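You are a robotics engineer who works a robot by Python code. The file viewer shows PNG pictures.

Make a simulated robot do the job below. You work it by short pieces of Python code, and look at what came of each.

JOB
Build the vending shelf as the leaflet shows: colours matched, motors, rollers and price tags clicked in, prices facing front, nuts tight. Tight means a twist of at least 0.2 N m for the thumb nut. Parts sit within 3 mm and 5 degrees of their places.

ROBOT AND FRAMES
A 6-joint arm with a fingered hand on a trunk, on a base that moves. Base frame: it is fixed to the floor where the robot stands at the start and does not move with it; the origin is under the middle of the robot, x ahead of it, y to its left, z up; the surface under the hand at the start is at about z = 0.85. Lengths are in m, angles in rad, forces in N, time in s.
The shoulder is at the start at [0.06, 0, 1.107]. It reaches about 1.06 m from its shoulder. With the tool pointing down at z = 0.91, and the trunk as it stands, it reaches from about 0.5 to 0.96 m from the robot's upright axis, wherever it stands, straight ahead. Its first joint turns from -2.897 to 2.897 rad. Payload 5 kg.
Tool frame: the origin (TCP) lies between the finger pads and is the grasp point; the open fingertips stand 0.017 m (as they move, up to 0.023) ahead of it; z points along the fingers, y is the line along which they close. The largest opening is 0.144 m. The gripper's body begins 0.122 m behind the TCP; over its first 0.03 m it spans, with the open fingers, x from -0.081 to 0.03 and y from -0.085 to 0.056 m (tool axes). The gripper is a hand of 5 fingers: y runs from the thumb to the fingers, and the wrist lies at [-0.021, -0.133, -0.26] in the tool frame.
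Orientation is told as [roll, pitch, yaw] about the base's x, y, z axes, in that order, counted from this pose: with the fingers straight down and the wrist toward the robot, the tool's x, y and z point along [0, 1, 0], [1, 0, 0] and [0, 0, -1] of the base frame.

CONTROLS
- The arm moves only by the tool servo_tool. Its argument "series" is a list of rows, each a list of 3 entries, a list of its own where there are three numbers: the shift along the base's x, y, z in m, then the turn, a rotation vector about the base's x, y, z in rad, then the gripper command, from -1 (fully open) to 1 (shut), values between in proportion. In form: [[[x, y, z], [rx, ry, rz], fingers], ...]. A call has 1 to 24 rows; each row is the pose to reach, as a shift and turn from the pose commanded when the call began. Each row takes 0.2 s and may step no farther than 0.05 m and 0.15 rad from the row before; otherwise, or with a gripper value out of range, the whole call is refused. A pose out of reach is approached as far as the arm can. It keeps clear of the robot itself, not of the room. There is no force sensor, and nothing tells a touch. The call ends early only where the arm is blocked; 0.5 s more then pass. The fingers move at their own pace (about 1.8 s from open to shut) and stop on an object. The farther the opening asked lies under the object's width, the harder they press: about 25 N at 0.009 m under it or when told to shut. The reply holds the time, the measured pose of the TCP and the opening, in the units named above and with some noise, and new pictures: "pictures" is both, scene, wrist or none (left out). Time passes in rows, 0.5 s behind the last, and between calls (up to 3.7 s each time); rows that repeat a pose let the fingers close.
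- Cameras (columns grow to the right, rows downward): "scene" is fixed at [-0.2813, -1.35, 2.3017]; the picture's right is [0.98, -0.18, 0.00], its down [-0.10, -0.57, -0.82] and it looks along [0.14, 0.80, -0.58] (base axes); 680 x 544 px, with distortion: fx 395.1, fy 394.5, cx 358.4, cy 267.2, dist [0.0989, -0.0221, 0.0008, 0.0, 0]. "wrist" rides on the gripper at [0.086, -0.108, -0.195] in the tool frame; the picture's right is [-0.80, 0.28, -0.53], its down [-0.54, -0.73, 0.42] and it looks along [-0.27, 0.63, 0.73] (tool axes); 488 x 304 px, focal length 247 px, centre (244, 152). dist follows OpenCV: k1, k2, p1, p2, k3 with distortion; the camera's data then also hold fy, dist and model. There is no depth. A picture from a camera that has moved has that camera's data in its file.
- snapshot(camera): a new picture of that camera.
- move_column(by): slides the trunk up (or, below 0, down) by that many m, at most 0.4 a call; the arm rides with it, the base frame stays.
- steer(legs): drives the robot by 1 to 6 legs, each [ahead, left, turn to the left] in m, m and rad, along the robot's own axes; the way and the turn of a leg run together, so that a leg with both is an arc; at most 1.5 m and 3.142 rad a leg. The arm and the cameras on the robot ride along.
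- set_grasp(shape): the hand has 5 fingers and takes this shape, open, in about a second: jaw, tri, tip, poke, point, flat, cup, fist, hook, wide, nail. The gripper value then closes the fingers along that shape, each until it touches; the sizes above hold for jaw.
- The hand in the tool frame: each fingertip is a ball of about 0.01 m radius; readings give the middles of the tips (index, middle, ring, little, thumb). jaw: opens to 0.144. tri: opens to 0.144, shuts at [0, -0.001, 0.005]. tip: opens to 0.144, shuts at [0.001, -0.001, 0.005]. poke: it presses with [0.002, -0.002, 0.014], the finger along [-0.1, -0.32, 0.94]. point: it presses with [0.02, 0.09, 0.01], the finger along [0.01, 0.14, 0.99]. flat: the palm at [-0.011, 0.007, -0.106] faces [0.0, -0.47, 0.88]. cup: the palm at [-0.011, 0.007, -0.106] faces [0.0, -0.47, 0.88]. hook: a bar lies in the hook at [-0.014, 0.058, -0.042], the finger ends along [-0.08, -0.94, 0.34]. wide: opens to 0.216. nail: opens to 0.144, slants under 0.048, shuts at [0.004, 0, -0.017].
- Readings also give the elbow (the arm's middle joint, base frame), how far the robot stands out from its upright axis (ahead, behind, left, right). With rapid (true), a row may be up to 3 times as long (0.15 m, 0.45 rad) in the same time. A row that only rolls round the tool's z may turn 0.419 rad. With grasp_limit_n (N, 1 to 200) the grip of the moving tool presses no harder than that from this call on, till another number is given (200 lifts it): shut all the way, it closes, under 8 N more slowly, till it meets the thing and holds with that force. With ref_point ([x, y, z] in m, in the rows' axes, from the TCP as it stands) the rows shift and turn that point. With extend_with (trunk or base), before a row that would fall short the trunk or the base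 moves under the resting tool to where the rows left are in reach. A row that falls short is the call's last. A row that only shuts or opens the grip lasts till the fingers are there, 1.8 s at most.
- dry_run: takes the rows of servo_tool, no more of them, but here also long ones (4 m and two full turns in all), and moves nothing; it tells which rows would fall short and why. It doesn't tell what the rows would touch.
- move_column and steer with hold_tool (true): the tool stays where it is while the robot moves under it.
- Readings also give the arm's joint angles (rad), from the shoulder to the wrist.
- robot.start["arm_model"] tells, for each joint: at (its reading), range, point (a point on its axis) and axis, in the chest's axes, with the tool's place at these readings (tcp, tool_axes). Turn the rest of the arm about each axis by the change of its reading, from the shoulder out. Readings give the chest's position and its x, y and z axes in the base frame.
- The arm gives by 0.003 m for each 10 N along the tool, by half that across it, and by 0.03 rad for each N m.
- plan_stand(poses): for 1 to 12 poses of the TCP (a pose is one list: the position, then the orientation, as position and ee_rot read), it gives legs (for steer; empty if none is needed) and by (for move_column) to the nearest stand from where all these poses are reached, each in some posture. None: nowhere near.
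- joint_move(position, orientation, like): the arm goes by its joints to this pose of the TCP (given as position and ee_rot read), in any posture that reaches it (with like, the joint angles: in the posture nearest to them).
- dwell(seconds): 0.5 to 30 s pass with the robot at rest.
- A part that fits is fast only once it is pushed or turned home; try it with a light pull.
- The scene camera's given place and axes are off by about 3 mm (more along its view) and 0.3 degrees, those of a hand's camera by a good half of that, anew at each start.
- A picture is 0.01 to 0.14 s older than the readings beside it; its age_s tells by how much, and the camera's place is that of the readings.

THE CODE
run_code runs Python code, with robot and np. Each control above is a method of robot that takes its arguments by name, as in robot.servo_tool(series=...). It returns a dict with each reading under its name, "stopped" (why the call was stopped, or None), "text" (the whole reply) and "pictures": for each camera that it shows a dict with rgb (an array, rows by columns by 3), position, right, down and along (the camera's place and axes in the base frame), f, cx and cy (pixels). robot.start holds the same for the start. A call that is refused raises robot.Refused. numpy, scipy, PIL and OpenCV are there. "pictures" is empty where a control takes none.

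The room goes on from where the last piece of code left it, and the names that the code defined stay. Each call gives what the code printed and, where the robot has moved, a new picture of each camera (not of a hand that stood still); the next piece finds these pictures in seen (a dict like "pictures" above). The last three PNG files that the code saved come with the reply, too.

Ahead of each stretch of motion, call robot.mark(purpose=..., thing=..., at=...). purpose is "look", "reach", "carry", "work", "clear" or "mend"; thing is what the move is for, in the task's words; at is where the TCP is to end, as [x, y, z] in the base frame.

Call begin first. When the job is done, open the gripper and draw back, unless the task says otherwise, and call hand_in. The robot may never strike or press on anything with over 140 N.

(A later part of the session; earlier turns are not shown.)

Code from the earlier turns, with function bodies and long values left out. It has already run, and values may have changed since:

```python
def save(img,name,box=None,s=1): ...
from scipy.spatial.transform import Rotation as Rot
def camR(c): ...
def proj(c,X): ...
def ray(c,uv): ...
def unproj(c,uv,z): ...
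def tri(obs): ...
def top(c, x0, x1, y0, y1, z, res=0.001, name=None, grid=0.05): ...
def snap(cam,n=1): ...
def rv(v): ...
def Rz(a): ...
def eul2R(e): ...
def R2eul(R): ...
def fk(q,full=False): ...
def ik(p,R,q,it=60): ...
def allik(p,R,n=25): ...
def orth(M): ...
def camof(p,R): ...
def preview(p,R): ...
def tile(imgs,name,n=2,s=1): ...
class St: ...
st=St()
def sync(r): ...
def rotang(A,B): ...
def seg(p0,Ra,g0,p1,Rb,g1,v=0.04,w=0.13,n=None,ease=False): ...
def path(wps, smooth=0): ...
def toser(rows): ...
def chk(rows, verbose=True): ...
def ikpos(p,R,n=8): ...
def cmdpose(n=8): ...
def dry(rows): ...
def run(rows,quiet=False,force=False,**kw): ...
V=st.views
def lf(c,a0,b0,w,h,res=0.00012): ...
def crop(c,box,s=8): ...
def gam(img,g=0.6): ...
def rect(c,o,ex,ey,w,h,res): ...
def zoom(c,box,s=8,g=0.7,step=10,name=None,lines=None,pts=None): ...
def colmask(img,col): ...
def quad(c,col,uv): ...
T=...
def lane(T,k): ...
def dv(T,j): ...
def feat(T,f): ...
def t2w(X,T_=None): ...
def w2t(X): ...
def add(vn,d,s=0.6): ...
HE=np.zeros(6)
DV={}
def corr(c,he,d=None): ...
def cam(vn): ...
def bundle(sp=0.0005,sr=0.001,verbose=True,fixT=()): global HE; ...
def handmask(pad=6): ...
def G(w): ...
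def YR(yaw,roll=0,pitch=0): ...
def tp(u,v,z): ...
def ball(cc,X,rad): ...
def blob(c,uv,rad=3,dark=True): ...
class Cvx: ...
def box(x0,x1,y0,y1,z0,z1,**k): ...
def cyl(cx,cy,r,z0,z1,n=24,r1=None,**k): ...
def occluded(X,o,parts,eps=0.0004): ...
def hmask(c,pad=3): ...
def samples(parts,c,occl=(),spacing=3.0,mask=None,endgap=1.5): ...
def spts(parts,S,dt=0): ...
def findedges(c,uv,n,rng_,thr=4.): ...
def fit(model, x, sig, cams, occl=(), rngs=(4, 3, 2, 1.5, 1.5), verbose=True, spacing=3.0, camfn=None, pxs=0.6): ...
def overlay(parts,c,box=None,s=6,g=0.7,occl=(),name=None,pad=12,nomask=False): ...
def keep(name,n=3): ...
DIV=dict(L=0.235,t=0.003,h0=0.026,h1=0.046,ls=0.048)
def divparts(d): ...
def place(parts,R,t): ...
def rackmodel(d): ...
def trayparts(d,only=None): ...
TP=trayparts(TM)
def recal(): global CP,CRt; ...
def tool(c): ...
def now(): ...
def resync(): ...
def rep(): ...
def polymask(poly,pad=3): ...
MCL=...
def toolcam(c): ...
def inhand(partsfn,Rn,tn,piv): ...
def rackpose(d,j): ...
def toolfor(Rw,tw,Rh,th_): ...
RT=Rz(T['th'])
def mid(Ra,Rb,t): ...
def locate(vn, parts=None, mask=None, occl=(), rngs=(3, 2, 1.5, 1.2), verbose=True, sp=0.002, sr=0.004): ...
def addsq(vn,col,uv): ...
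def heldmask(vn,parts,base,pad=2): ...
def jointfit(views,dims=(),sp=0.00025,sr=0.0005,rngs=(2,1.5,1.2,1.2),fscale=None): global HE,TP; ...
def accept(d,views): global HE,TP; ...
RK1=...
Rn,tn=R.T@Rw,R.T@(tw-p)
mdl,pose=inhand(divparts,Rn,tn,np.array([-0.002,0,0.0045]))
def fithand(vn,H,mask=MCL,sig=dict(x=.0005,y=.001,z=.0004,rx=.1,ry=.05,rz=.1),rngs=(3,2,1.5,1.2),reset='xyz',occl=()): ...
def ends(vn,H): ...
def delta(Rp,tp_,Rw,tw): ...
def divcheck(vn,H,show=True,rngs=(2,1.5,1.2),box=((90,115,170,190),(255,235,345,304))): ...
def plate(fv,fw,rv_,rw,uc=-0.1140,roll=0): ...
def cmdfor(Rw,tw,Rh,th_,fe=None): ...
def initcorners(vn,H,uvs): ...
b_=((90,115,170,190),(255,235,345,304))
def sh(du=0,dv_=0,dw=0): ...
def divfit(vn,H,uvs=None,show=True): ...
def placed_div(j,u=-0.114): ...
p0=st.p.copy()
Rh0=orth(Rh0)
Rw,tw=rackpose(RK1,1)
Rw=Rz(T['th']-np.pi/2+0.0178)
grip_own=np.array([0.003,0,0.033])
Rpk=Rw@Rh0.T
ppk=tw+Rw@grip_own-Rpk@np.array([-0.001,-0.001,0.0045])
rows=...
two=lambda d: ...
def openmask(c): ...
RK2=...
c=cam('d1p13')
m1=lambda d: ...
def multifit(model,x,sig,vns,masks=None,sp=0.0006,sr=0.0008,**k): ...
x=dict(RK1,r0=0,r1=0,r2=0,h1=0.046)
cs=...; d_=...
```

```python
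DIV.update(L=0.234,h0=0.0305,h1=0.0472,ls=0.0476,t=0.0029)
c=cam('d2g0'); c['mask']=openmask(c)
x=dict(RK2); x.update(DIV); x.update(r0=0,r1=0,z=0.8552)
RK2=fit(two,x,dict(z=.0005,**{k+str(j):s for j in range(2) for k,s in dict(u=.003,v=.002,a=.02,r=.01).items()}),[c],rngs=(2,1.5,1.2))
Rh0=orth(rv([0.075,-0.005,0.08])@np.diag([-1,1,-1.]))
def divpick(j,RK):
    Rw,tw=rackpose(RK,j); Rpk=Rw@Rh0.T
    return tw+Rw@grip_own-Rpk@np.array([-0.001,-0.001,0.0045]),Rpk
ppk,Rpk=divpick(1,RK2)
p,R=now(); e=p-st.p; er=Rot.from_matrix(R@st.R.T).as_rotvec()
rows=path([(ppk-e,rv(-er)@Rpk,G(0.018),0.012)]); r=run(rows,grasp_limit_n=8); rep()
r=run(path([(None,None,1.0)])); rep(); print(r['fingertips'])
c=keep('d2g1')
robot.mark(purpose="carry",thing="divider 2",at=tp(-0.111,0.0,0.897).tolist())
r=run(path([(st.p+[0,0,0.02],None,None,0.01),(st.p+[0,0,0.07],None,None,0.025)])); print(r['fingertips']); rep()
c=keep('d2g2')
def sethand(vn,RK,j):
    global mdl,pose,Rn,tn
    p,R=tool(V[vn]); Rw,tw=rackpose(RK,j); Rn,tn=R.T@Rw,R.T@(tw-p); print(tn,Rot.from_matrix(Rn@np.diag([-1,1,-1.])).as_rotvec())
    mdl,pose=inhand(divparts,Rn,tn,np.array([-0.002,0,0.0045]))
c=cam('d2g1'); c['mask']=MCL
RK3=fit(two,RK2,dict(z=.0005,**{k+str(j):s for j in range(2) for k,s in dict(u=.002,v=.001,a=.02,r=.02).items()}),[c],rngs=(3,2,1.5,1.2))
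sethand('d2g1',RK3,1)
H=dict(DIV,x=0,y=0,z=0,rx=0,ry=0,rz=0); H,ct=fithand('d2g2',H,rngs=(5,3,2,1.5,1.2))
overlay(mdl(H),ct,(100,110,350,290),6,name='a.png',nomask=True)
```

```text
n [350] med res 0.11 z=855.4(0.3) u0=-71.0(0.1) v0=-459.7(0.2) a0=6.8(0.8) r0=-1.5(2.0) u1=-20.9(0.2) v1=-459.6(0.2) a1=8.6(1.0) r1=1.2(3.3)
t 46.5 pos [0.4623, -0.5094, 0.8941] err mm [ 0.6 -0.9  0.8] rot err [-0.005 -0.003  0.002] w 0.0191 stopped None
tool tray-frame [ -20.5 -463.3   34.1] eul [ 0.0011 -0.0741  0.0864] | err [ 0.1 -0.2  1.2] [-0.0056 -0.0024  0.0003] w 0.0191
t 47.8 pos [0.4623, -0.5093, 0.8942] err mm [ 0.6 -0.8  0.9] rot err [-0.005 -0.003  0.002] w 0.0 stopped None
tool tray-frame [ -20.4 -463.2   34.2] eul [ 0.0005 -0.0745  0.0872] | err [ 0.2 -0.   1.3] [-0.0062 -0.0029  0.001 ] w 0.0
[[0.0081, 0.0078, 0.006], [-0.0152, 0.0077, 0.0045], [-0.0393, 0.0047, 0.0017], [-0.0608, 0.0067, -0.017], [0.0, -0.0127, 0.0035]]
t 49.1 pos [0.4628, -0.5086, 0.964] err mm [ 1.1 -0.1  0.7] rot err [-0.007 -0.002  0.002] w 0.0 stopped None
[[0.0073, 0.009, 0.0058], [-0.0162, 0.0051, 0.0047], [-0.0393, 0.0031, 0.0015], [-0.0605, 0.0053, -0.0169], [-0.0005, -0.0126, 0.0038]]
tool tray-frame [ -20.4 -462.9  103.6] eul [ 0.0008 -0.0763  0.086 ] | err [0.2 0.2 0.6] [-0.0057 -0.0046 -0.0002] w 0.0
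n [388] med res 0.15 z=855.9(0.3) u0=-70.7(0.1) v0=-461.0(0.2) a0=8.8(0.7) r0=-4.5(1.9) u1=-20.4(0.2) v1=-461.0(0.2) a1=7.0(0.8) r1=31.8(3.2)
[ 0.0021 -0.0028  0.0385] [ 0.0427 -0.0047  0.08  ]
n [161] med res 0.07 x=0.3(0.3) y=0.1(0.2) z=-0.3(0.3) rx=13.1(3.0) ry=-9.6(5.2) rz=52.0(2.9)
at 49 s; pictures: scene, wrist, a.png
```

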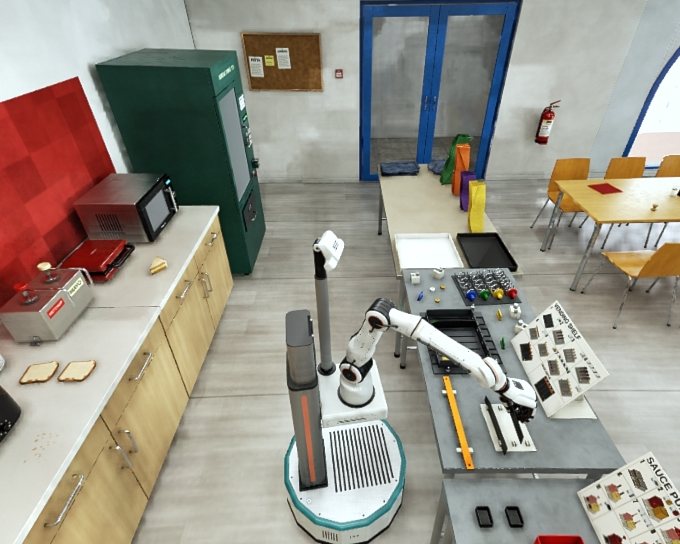

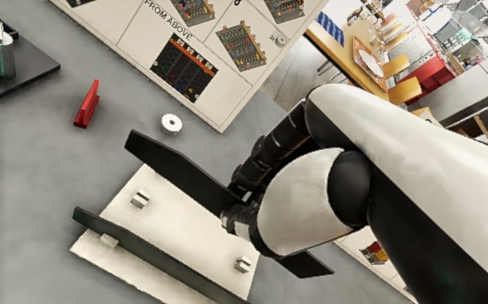

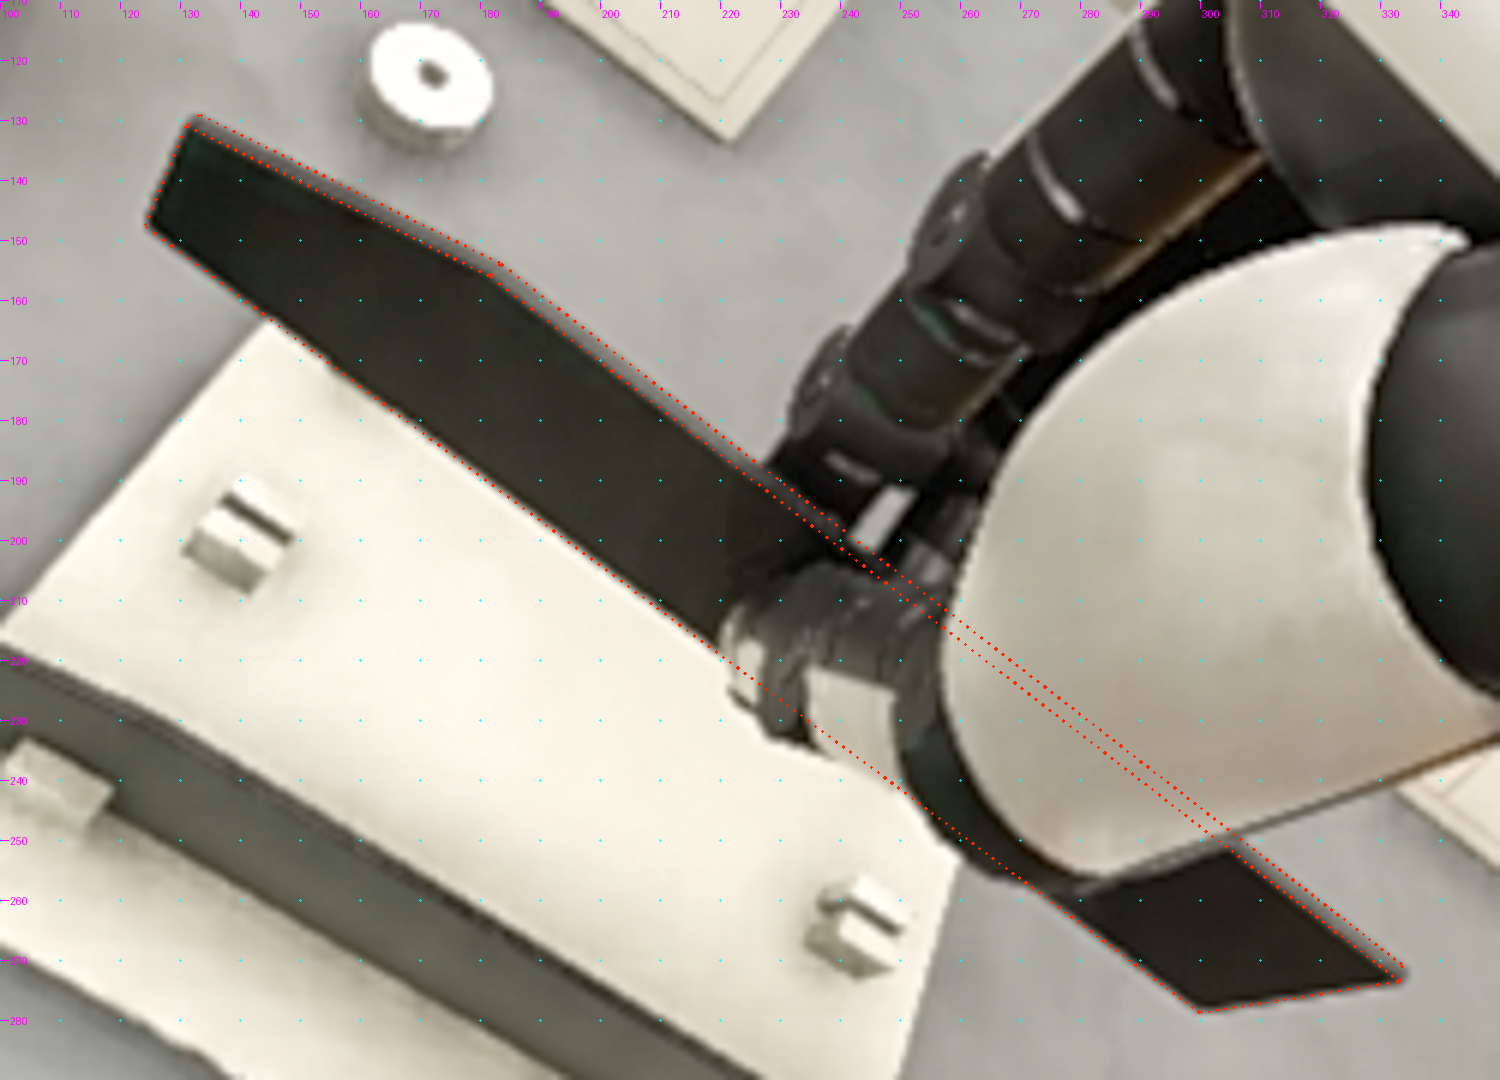

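```python
def divcarry(j,H,w=0.0535):
    Rh,th_=pose(H)
    pt,Rt=cmdfor(*plate(dv(T,j),w,dv(T,j),w,uc=-0.114),Rh,th_,fe=(np.array([-0.0002,-0.0008,-0.0005])@RT.T,np.array([0.002,-0.001,0.0])@RT.T))
    p0=st.p
    rows=path([(p0+(pt-p0)*0.2+[0,0,0.03],mid(st.R,Rt,0.2),None,0.045,0.14),(pt+[0,-0.05,0.035],mid(st.R,Rt,0.95),None,0.045,0.14),(pt+[0,0,0.006],Rt,None,0.025,0.06)],smooth=2)
    rows+=[(pt+[0,0,0.002],Rt,st.g),(pt,Rt,st.g),(pt,Rt,st.g)]
    chk(rows); r=run(rows); rep(); print(r['fingertips'])
divcarry(1,H)
PL=placed_div(0)
def divcheck(vn,H,rngs=(4,3,2,1.5,1.2),sig=None,new=True):
    if new: keep(vn)
    sig=sig or dict(x=.0005,y=.001,z=.0004,rx=.015,ry=.03,rz=.05)
    H,ct=fithand(vn,H,rngs=rngs,sig=sig); Rp,tp_=ends(vn,H); held=place(divparts(DIV),Rp,tp_)
    V[vn]['mask']=heldmask(vn,held,MCL)
    DV[vn]=locate(vn,mask=V[vn]['mask'],occl=PL,rngs=(3,2,1.5,1.2),sp=0.0008,sr=0.0008)
    Rp,tp_=ends(vn,H); held=place(divparts(DIV),Rp,tp_)
    tile([zoom(cam(vn),b,9,0.45) for b in b_]+[overlay(TP+held+PL,cam(vn),b,9,0.45,nomask=True) for b in b_],'a.png',2)
    return H,Rp,tp_
H,Rp,tp_=divcheck('d2p0',H)
```

```text
rows 18 bad [] maxdq [0.07 0.03 0.   0.04 0.03 0.08 0.1 ] 
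 qend [-0.04  0.32  0.    1.54  0.25  1.59 -2.19] min|q5| 0.86 qmin [-0.04  0.12  0.    1.53  0.23  0.86 -2.19] qmax [ 0.67  0.32  0.    1.71  0.39  1.64 -1.19]
t 53.4 pos [0.4387, -0.039, 0.9533] err mm [ 0.1 -3.7  0.7] rot err [ 0.005 -0.003  0.003] w 0.0 stopped None
tool tray-frame [-110.1    0.8   92.2] eul [ 0.008  -0.0588  1.7035] | err [ 1.2 -1.  -0.1] [ 0.0047 -0.0027  0.0006] w 0.0
[[0.0073, 0.009, 0.0058], [-0.0146, 0.0065, 0.0059], [-0.0393, 0.0031, 0.0015], [-0.0605, 0.0053, -0.0169], [0.0005, -0.0127, 0.0041]]
n [150] med res 0.14 x=0.3(0.3) y=0.1(0.2) z=-0.3(0.3) rx=18.7(3.4) ry=-1.9(5.2) rz=51.9(2.9)
front [-229.7   -0.5   54.6] rear [ 4.3 -0.3 53.3] rot [-0.0036  0.0053  0.0011]
n [1357] med res 0.17 a=-0.6(0.2) b=0.5(0.1) c=0.1(0.2) d=0.7(0.6) e=0.6(0.6) f=0.4(0.3)
front [-230.6   -0.    54.7] rear [ 3.4  0.3 53.3] rot [-0.003   0.006   0.0015]
at 53 s; pictures: scene, wrist, a.png
```

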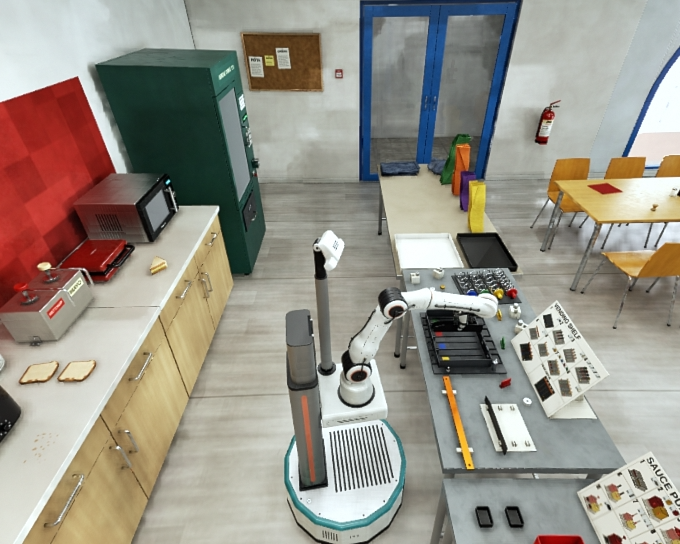

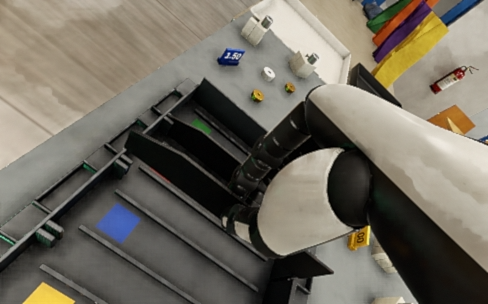

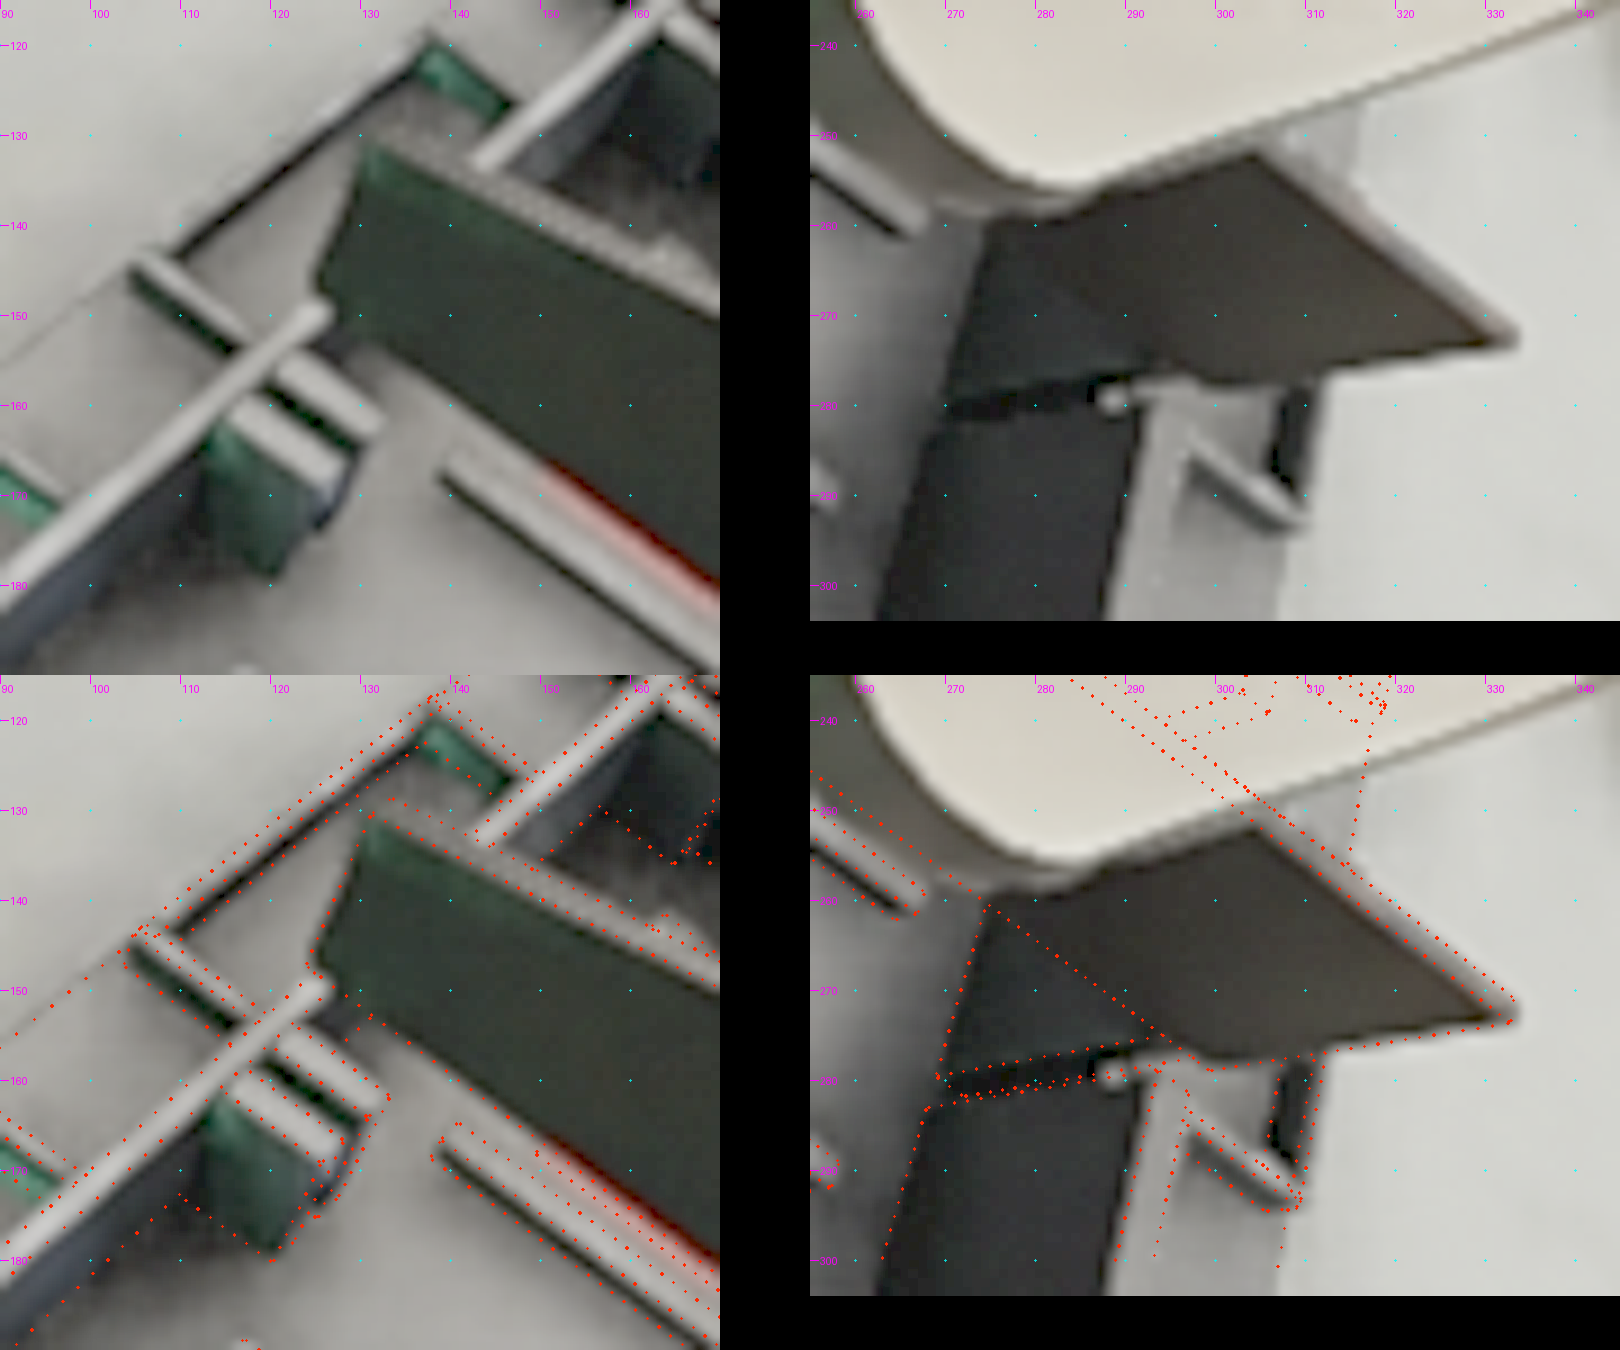

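```python
p0=st.p.copy()
rows=path([(p0+sh(-0.3,-0.2,-8),None,None,0.004),(p0+sh(-0.3,-0.2,-20),None,None,0.006)]); r=run(rows); rep()
H,Rp,tp_=divcheck('d2p1',H,rngs=(2,1.5,1.2),sig=dict(x=.0005,y=.001,z=.0004,rx=.005,ry=.03,rz=.03))
```

```text
t 54.8 pos [0.4375, -0.0365, 0.9335] err mm [-0.8 -1.1  0.9] rot err [ 0.005 -0.003  0.003] w 0.0 stopped None
tool tray-frame [-111.6   -0.2   72.8] eul [ 0.0071 -0.0569  1.7034] | err [-0.1 -1.8  0.4] [ 0.003  -0.0039  0.0005] w 0.0
n [152] med res 0.11 x=0.3(0.3) y=0.1(0.2) z=-0.3(0.3) rx=20.3(2.9) ry=-7.1(5.9) rz=57.5(3.3)
front [-231.1   -0.9   34.3] rear [ 2.9 -2.  34.6] rot [-0.0064 -0.0009 -0.0048]
n [1360] med res 0.19 a=0.8(0.2) b=1.2(0.1) c=-1.1(0.2) d=1.4(0.6) e=1.0(0.6) f=0.2(0.3)
front [-230.8    0.6   33.5] rear [ 3.2 -0.5 33.5] rot [-0.0052  0.0003 -0.0046]
at 55 s; pictures: scene, wrist, a.png
```

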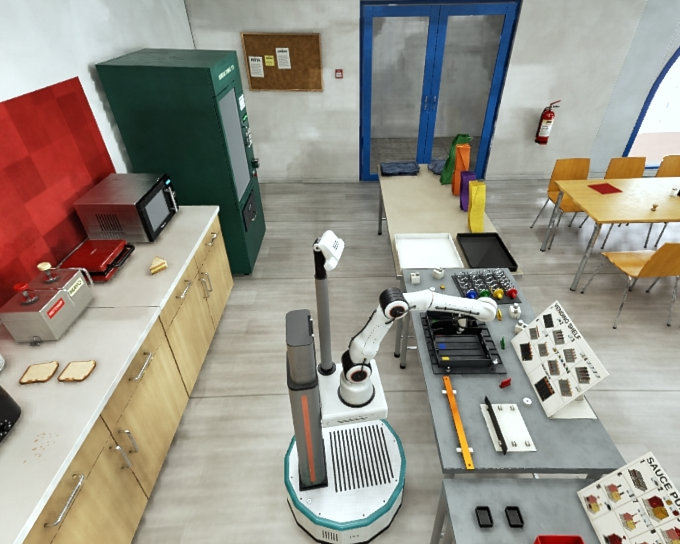

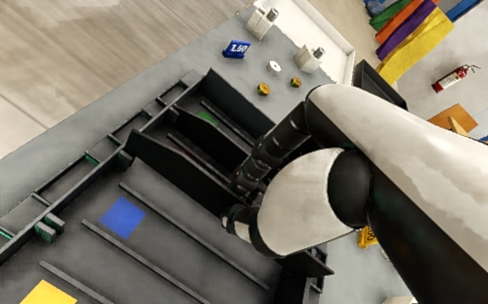

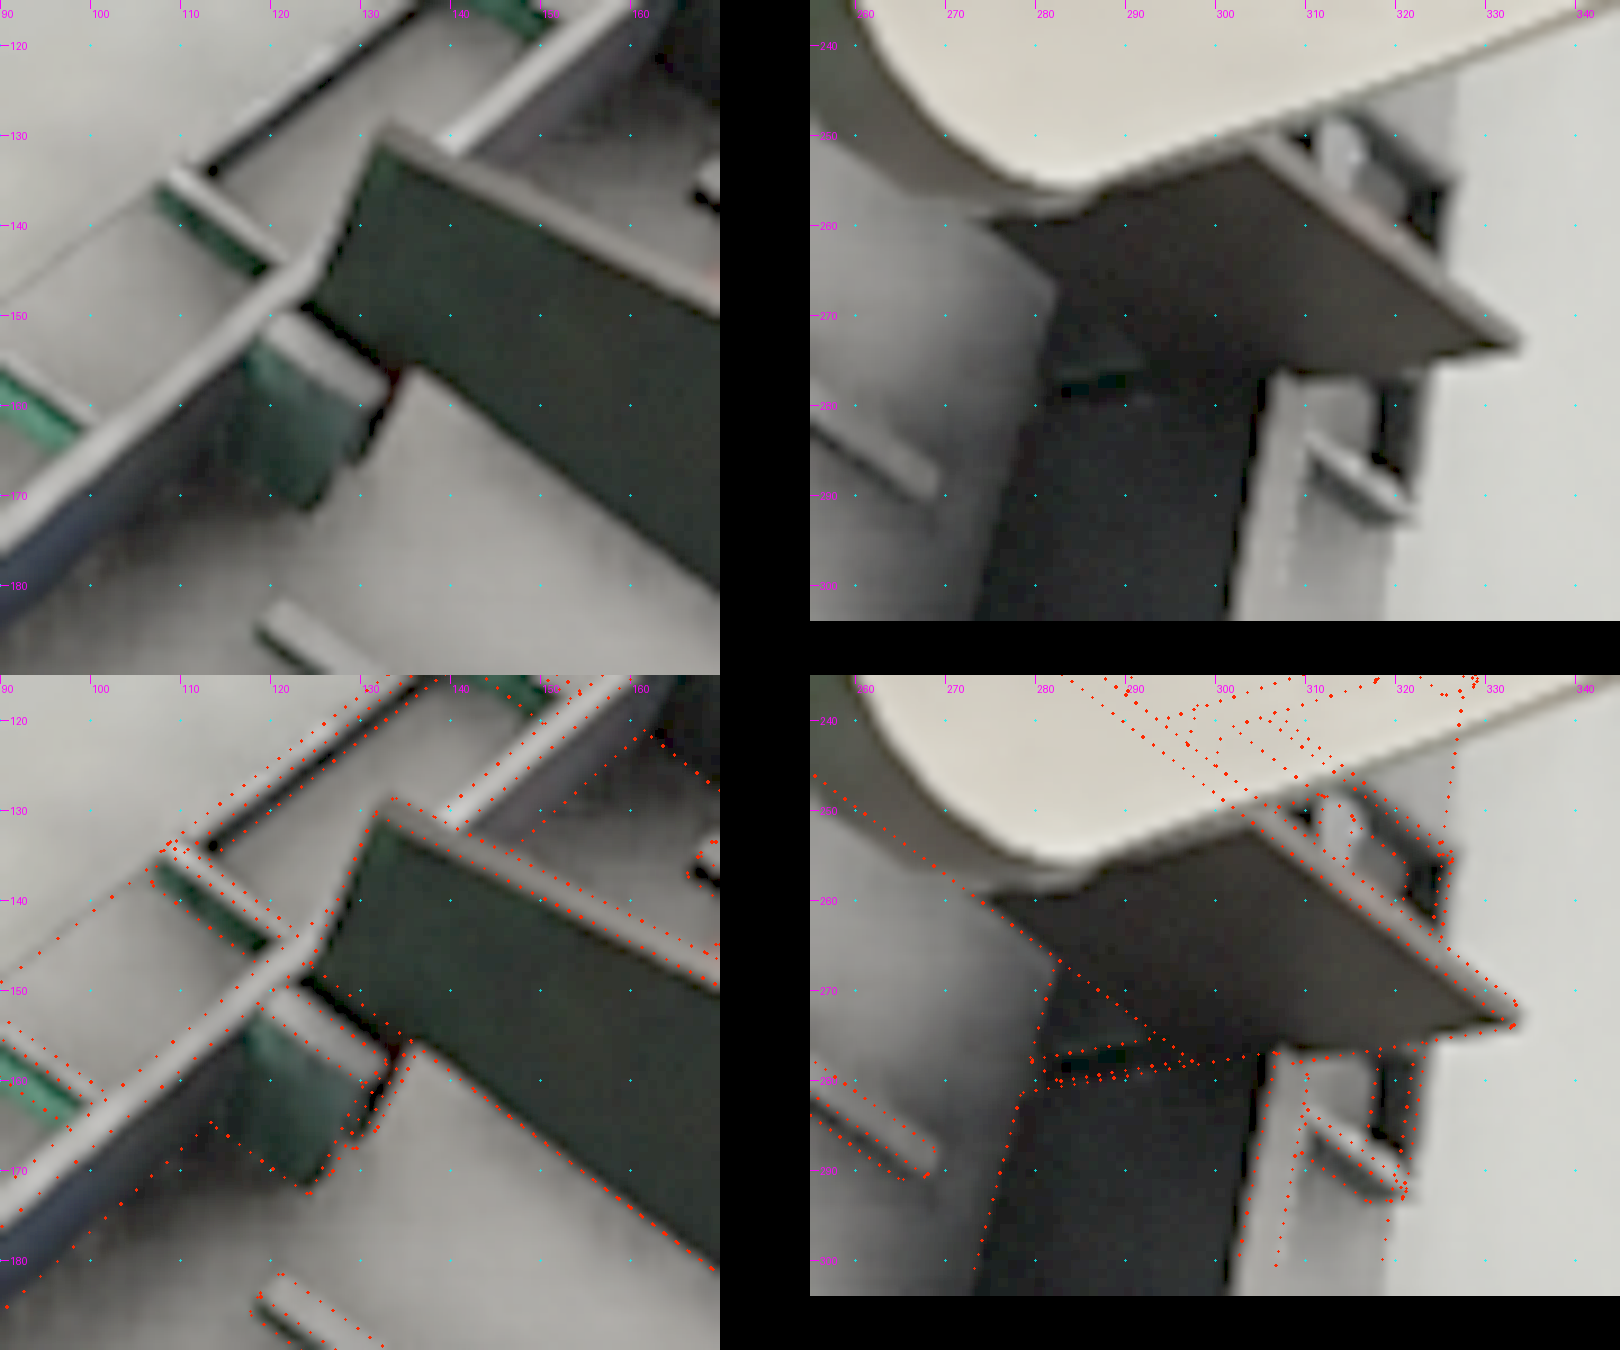

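```python
p0=st.p.copy()
rows=path([(p0+sh(0,-0.25,-2),),(p0+sh(0,-0.25,-11),None,None,0.0045)]); r=run(rows); rep()
H,Rp,tp_=divcheck('d2p2',H,rngs=(3,2,1.5,1.2),sig=dict(x=.0005,y=.001,z=.0004,rx=.005,ry=.03,rz=.03))
fw=w2t(tp_-Rp[:,0]*DIV['L']/2)[2]
if fw<0.026:
    p0=st.p.copy(); h=w2t(tp_)[2]*1000
    rows=path([(p0+sh(0,0,-h+4),None,None,0.009),(p0+sh(0,0,-h-2.5),None,None,0.004)]); r=run(rows); rep()
    c=keep('d2p3'); DV['d2p3']=locate('d2p3',mask=heldmask('d2p3',placed_div(1),MCL),occl=PL,rngs=(3,2,1.5,1.2),sp=0.0008,sr=0.0008)
    PL+=placed_div(1); overlay(PL,cam('d2p3'),(90,70,350,304),6,0.45,name='b.png',nomask=True,occl=TP)
```

```text
t 55.8 pos [0.4376, -0.0383, 0.921] err mm [-0.7 -2.6 -0.6] rot err [ 0.005 -0.003  0.003] w 0.0 stopped None
tool tray-frame [-111.7    0.9   60.8] eul [ 0.0095 -0.0592  1.7018] | err [-0.1 -0.5 -0.5] [ 0.005  -0.0012 -0.001 ] w 0.0
n [147] med res 0.12 x=0.4(0.3) y=0.2(0.2) z=-0.2(0.3) rx=17.9(2.9) ry=-11.0(6.4) rz=59.0(3.7)
front [-231.3    0.9   22.2] rear [ 2.7 -1.  22.6] rot [-0.0017 -0.0017 -0.008 ]
n [1425] med res 0.18 a=0.3(0.2) b=0.3(0.1) c=-0.4(0.2) d=0.9(0.6) e=0.4(0.6) f=1.6(0.3)
front [-231.4    1.3   21.9] rear [ 2.6 -0.2 22.2] rot [-0.0009 -0.0012 -0.0064]
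t 57.3 pos [0.4384, -0.0367, 0.8996] err mm [ 0.1 -1.   2.5] rot err [ 0.005 -0.005  0.003] w 0.0 stopped None
tool tray-frame [-111.9    1.3   39.2] eul [ 0.0067 -0.0591  1.7041] | err [-0.3 -0.1  2.4] [ 0.0052 -0.004   0.0011] w 0.0
n [1498] med res 0.22 a=1.0(0.1) b=0.1(0.1) c=-1.0(0.1) d=1.5(0.5) e=1.0(0.5) f=-0.5(0.3)
at 57 s; pictures: scene, wrist, a.png, b.png
```

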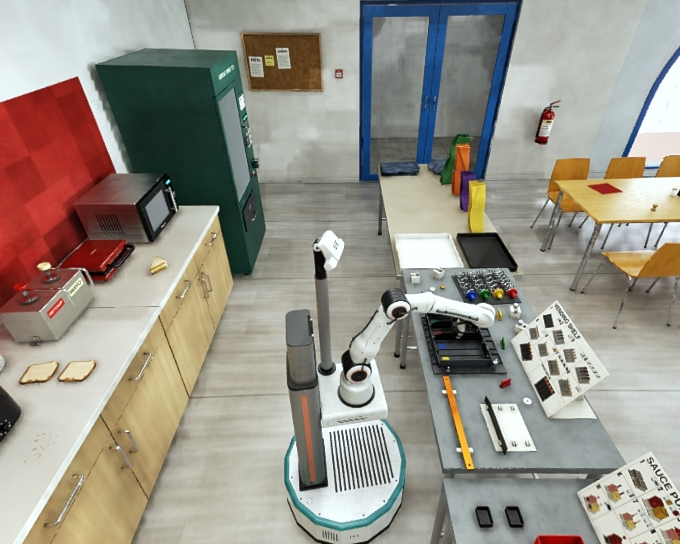

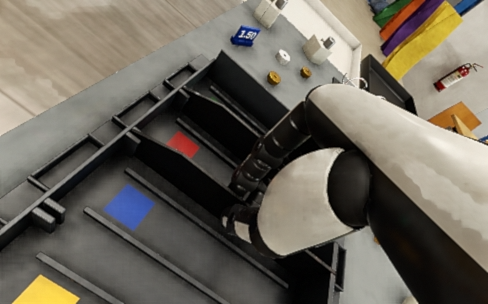

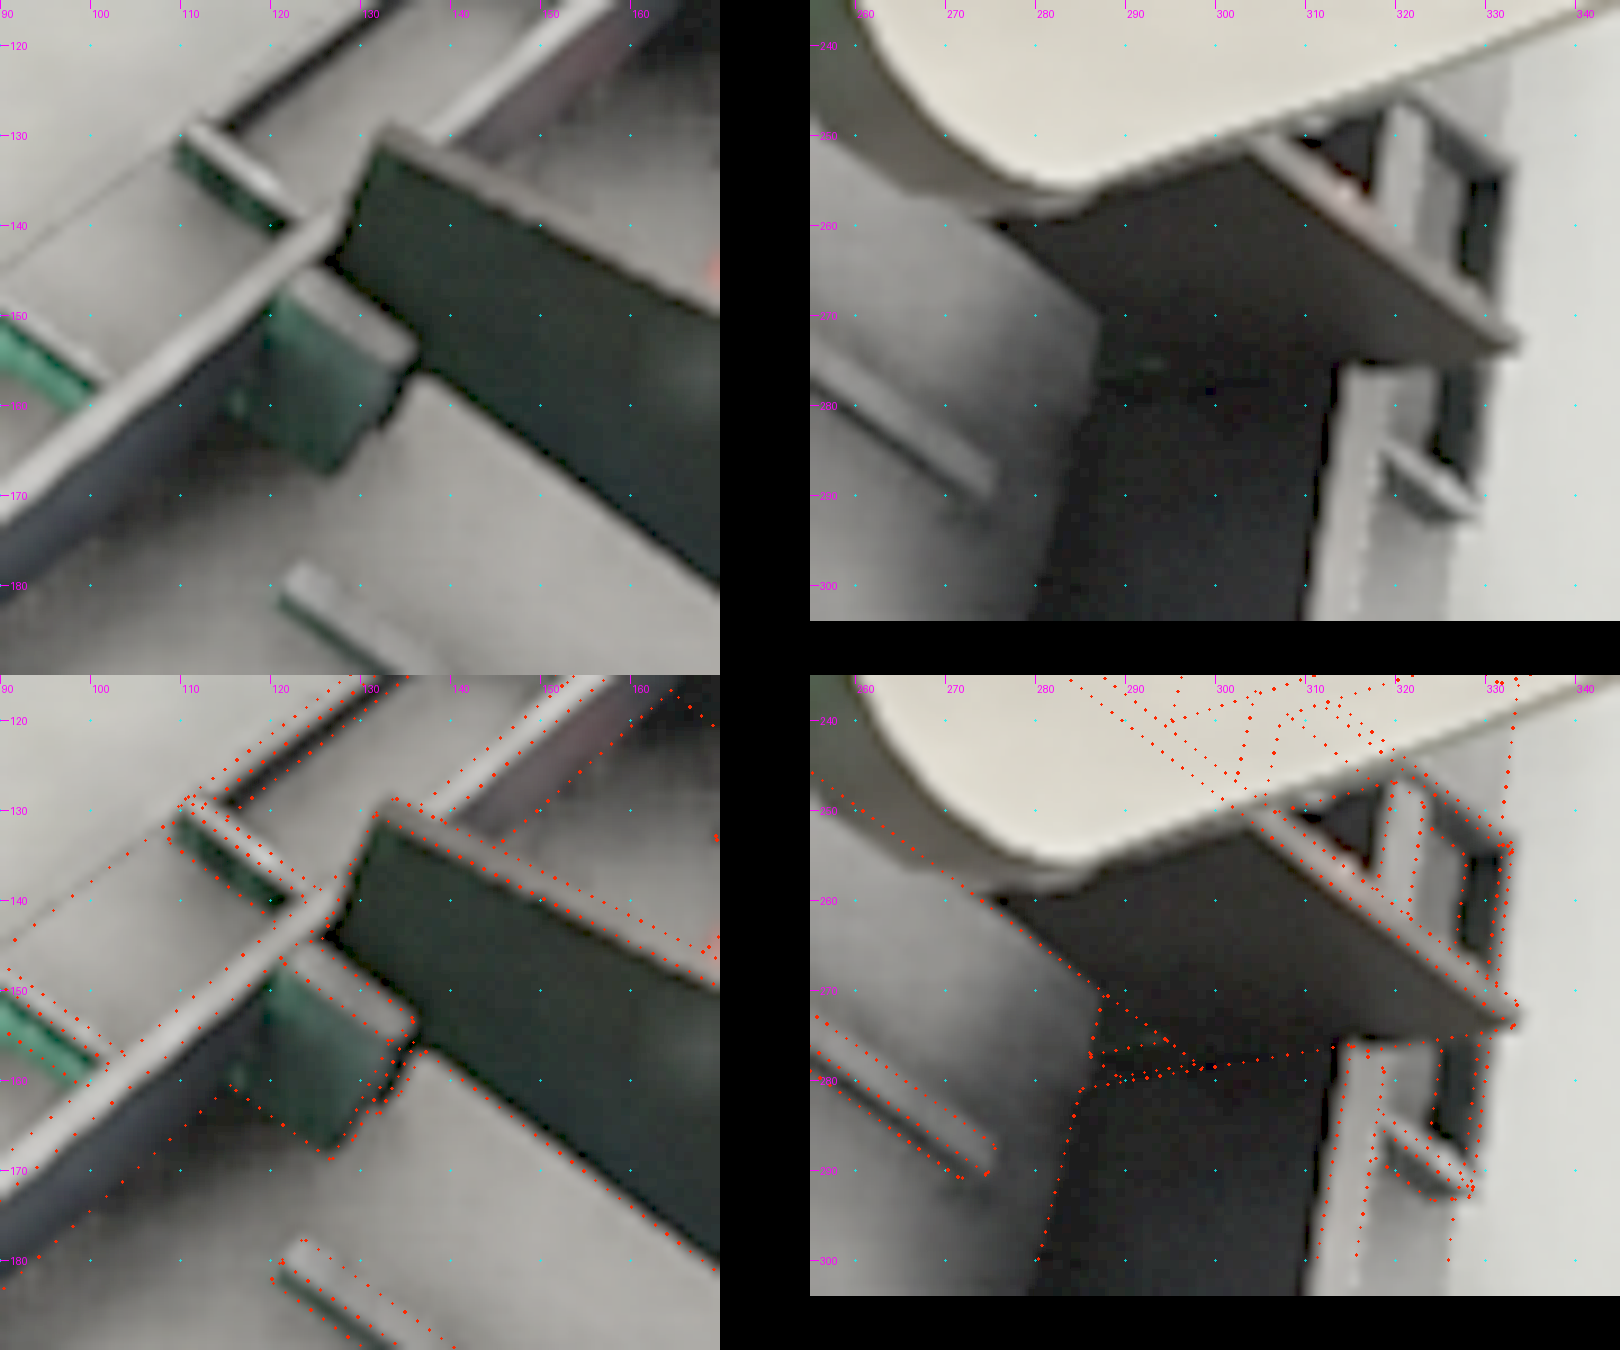

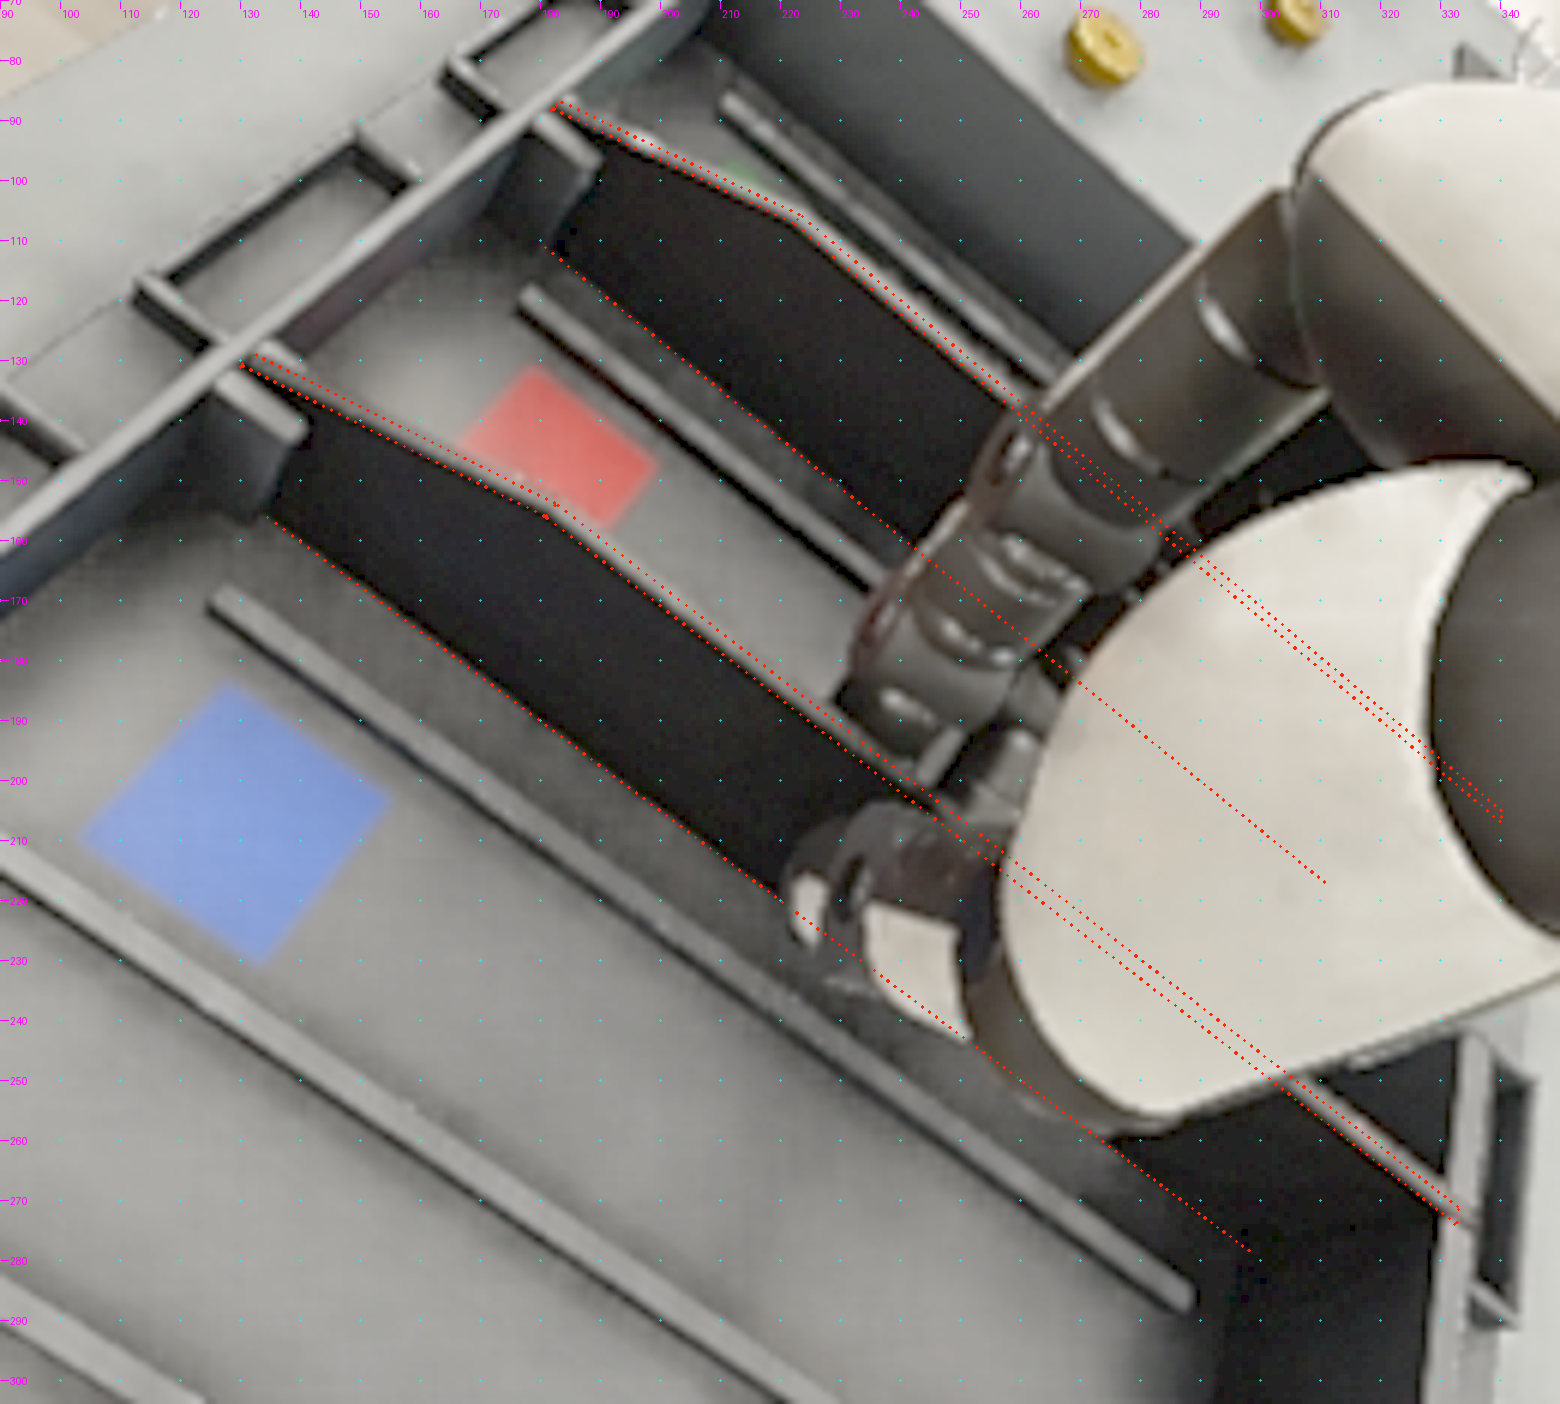

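```python
Rh0=orth(rv([0.058,-0.005,0.125])@np.diag([-1,1,-1.]))
robot.mark(purpose="clear",thing="divider 2",at=(st.p+[0,0,0.05]).tolist())
r=run(path([(None,None,G(0.022))]))
p0=st.p.copy(); x=dict(RK3); x['r0']=0
ppk,Rpk=divpick(0,x); print(w2t(ppk))
robot.mark(purpose="reach",thing="divider 3",at=ppk.tolist())
rows=path([(p0+[0,0,0.03],None,None,0.02),(p0+sh(0,-60,75),mid(st.R,Rpk,0.08),None,0.045,0.14),(ppk+sh(0,70,70),mid(st.R,Rpk,0.92),None,0.047,0.14),(ppk+[0,0,0.025],Rpk,None,0.035,0.1)],smooth=1)
chk(rows); r=run(rows+[rows[-1]]); rep()
c=keep('d3g0'); c=cam('d3g0'); c['mask']=openmask(c)
one=lambda d:rackmodel(d)[:1]
RK4=fit(one,x,dict(z=.0005,u0=.003,v0=.002,a0=.02,r0=.01),[c],rngs=(4,3,2,1.5,1.2))
overlay(one(RK4),c,(20,100,350,304),4,name='a.png',nomask=True)
```

```text
t 58.6 pos [0.4378, -0.0371, 0.8991] err mm [-0.5 -1.4  2. ] rot err [ 0.005 -0.003  0.003] w 0.0201 stopped None
[-0.0701 -0.4629  0.0332]
rows 17 bad [] maxdq [0.07 0.05 0.   0.05 0.03 0.07 0.1 ] 
 qend [ 0.73  0.14  0.    1.85  0.5   0.83 -1.39] min|q5| 0.83 qmin [-0.04  0.04  0.    1.59  0.26  0.83 -2.24] qmax [ 0.73  0.35  0.    1.86  0.5   1.58 -1.37]
t 63.3 pos [0.4125, -0.5011, 0.9173] err mm [-0.3  0.  -1.2] rot err [-0.001  0.     0.006] w 0.0205 stopped None
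tool tray-frame [ -70.1 -462.6   56.1] eul [ 0.0002 -0.058   0.1417] | err [-0.   0.3 -2.1] [-0.0011  0.      0.0079] w 0.0205
n [143] med res 0.08 z=855.8(0.3) u0=-70.7(0.2) v0=-461.4(0.2) a0=11.0(0.9) r0=2.8(3.2)
at 63 s; pictures: scene, wrist, a.png
```

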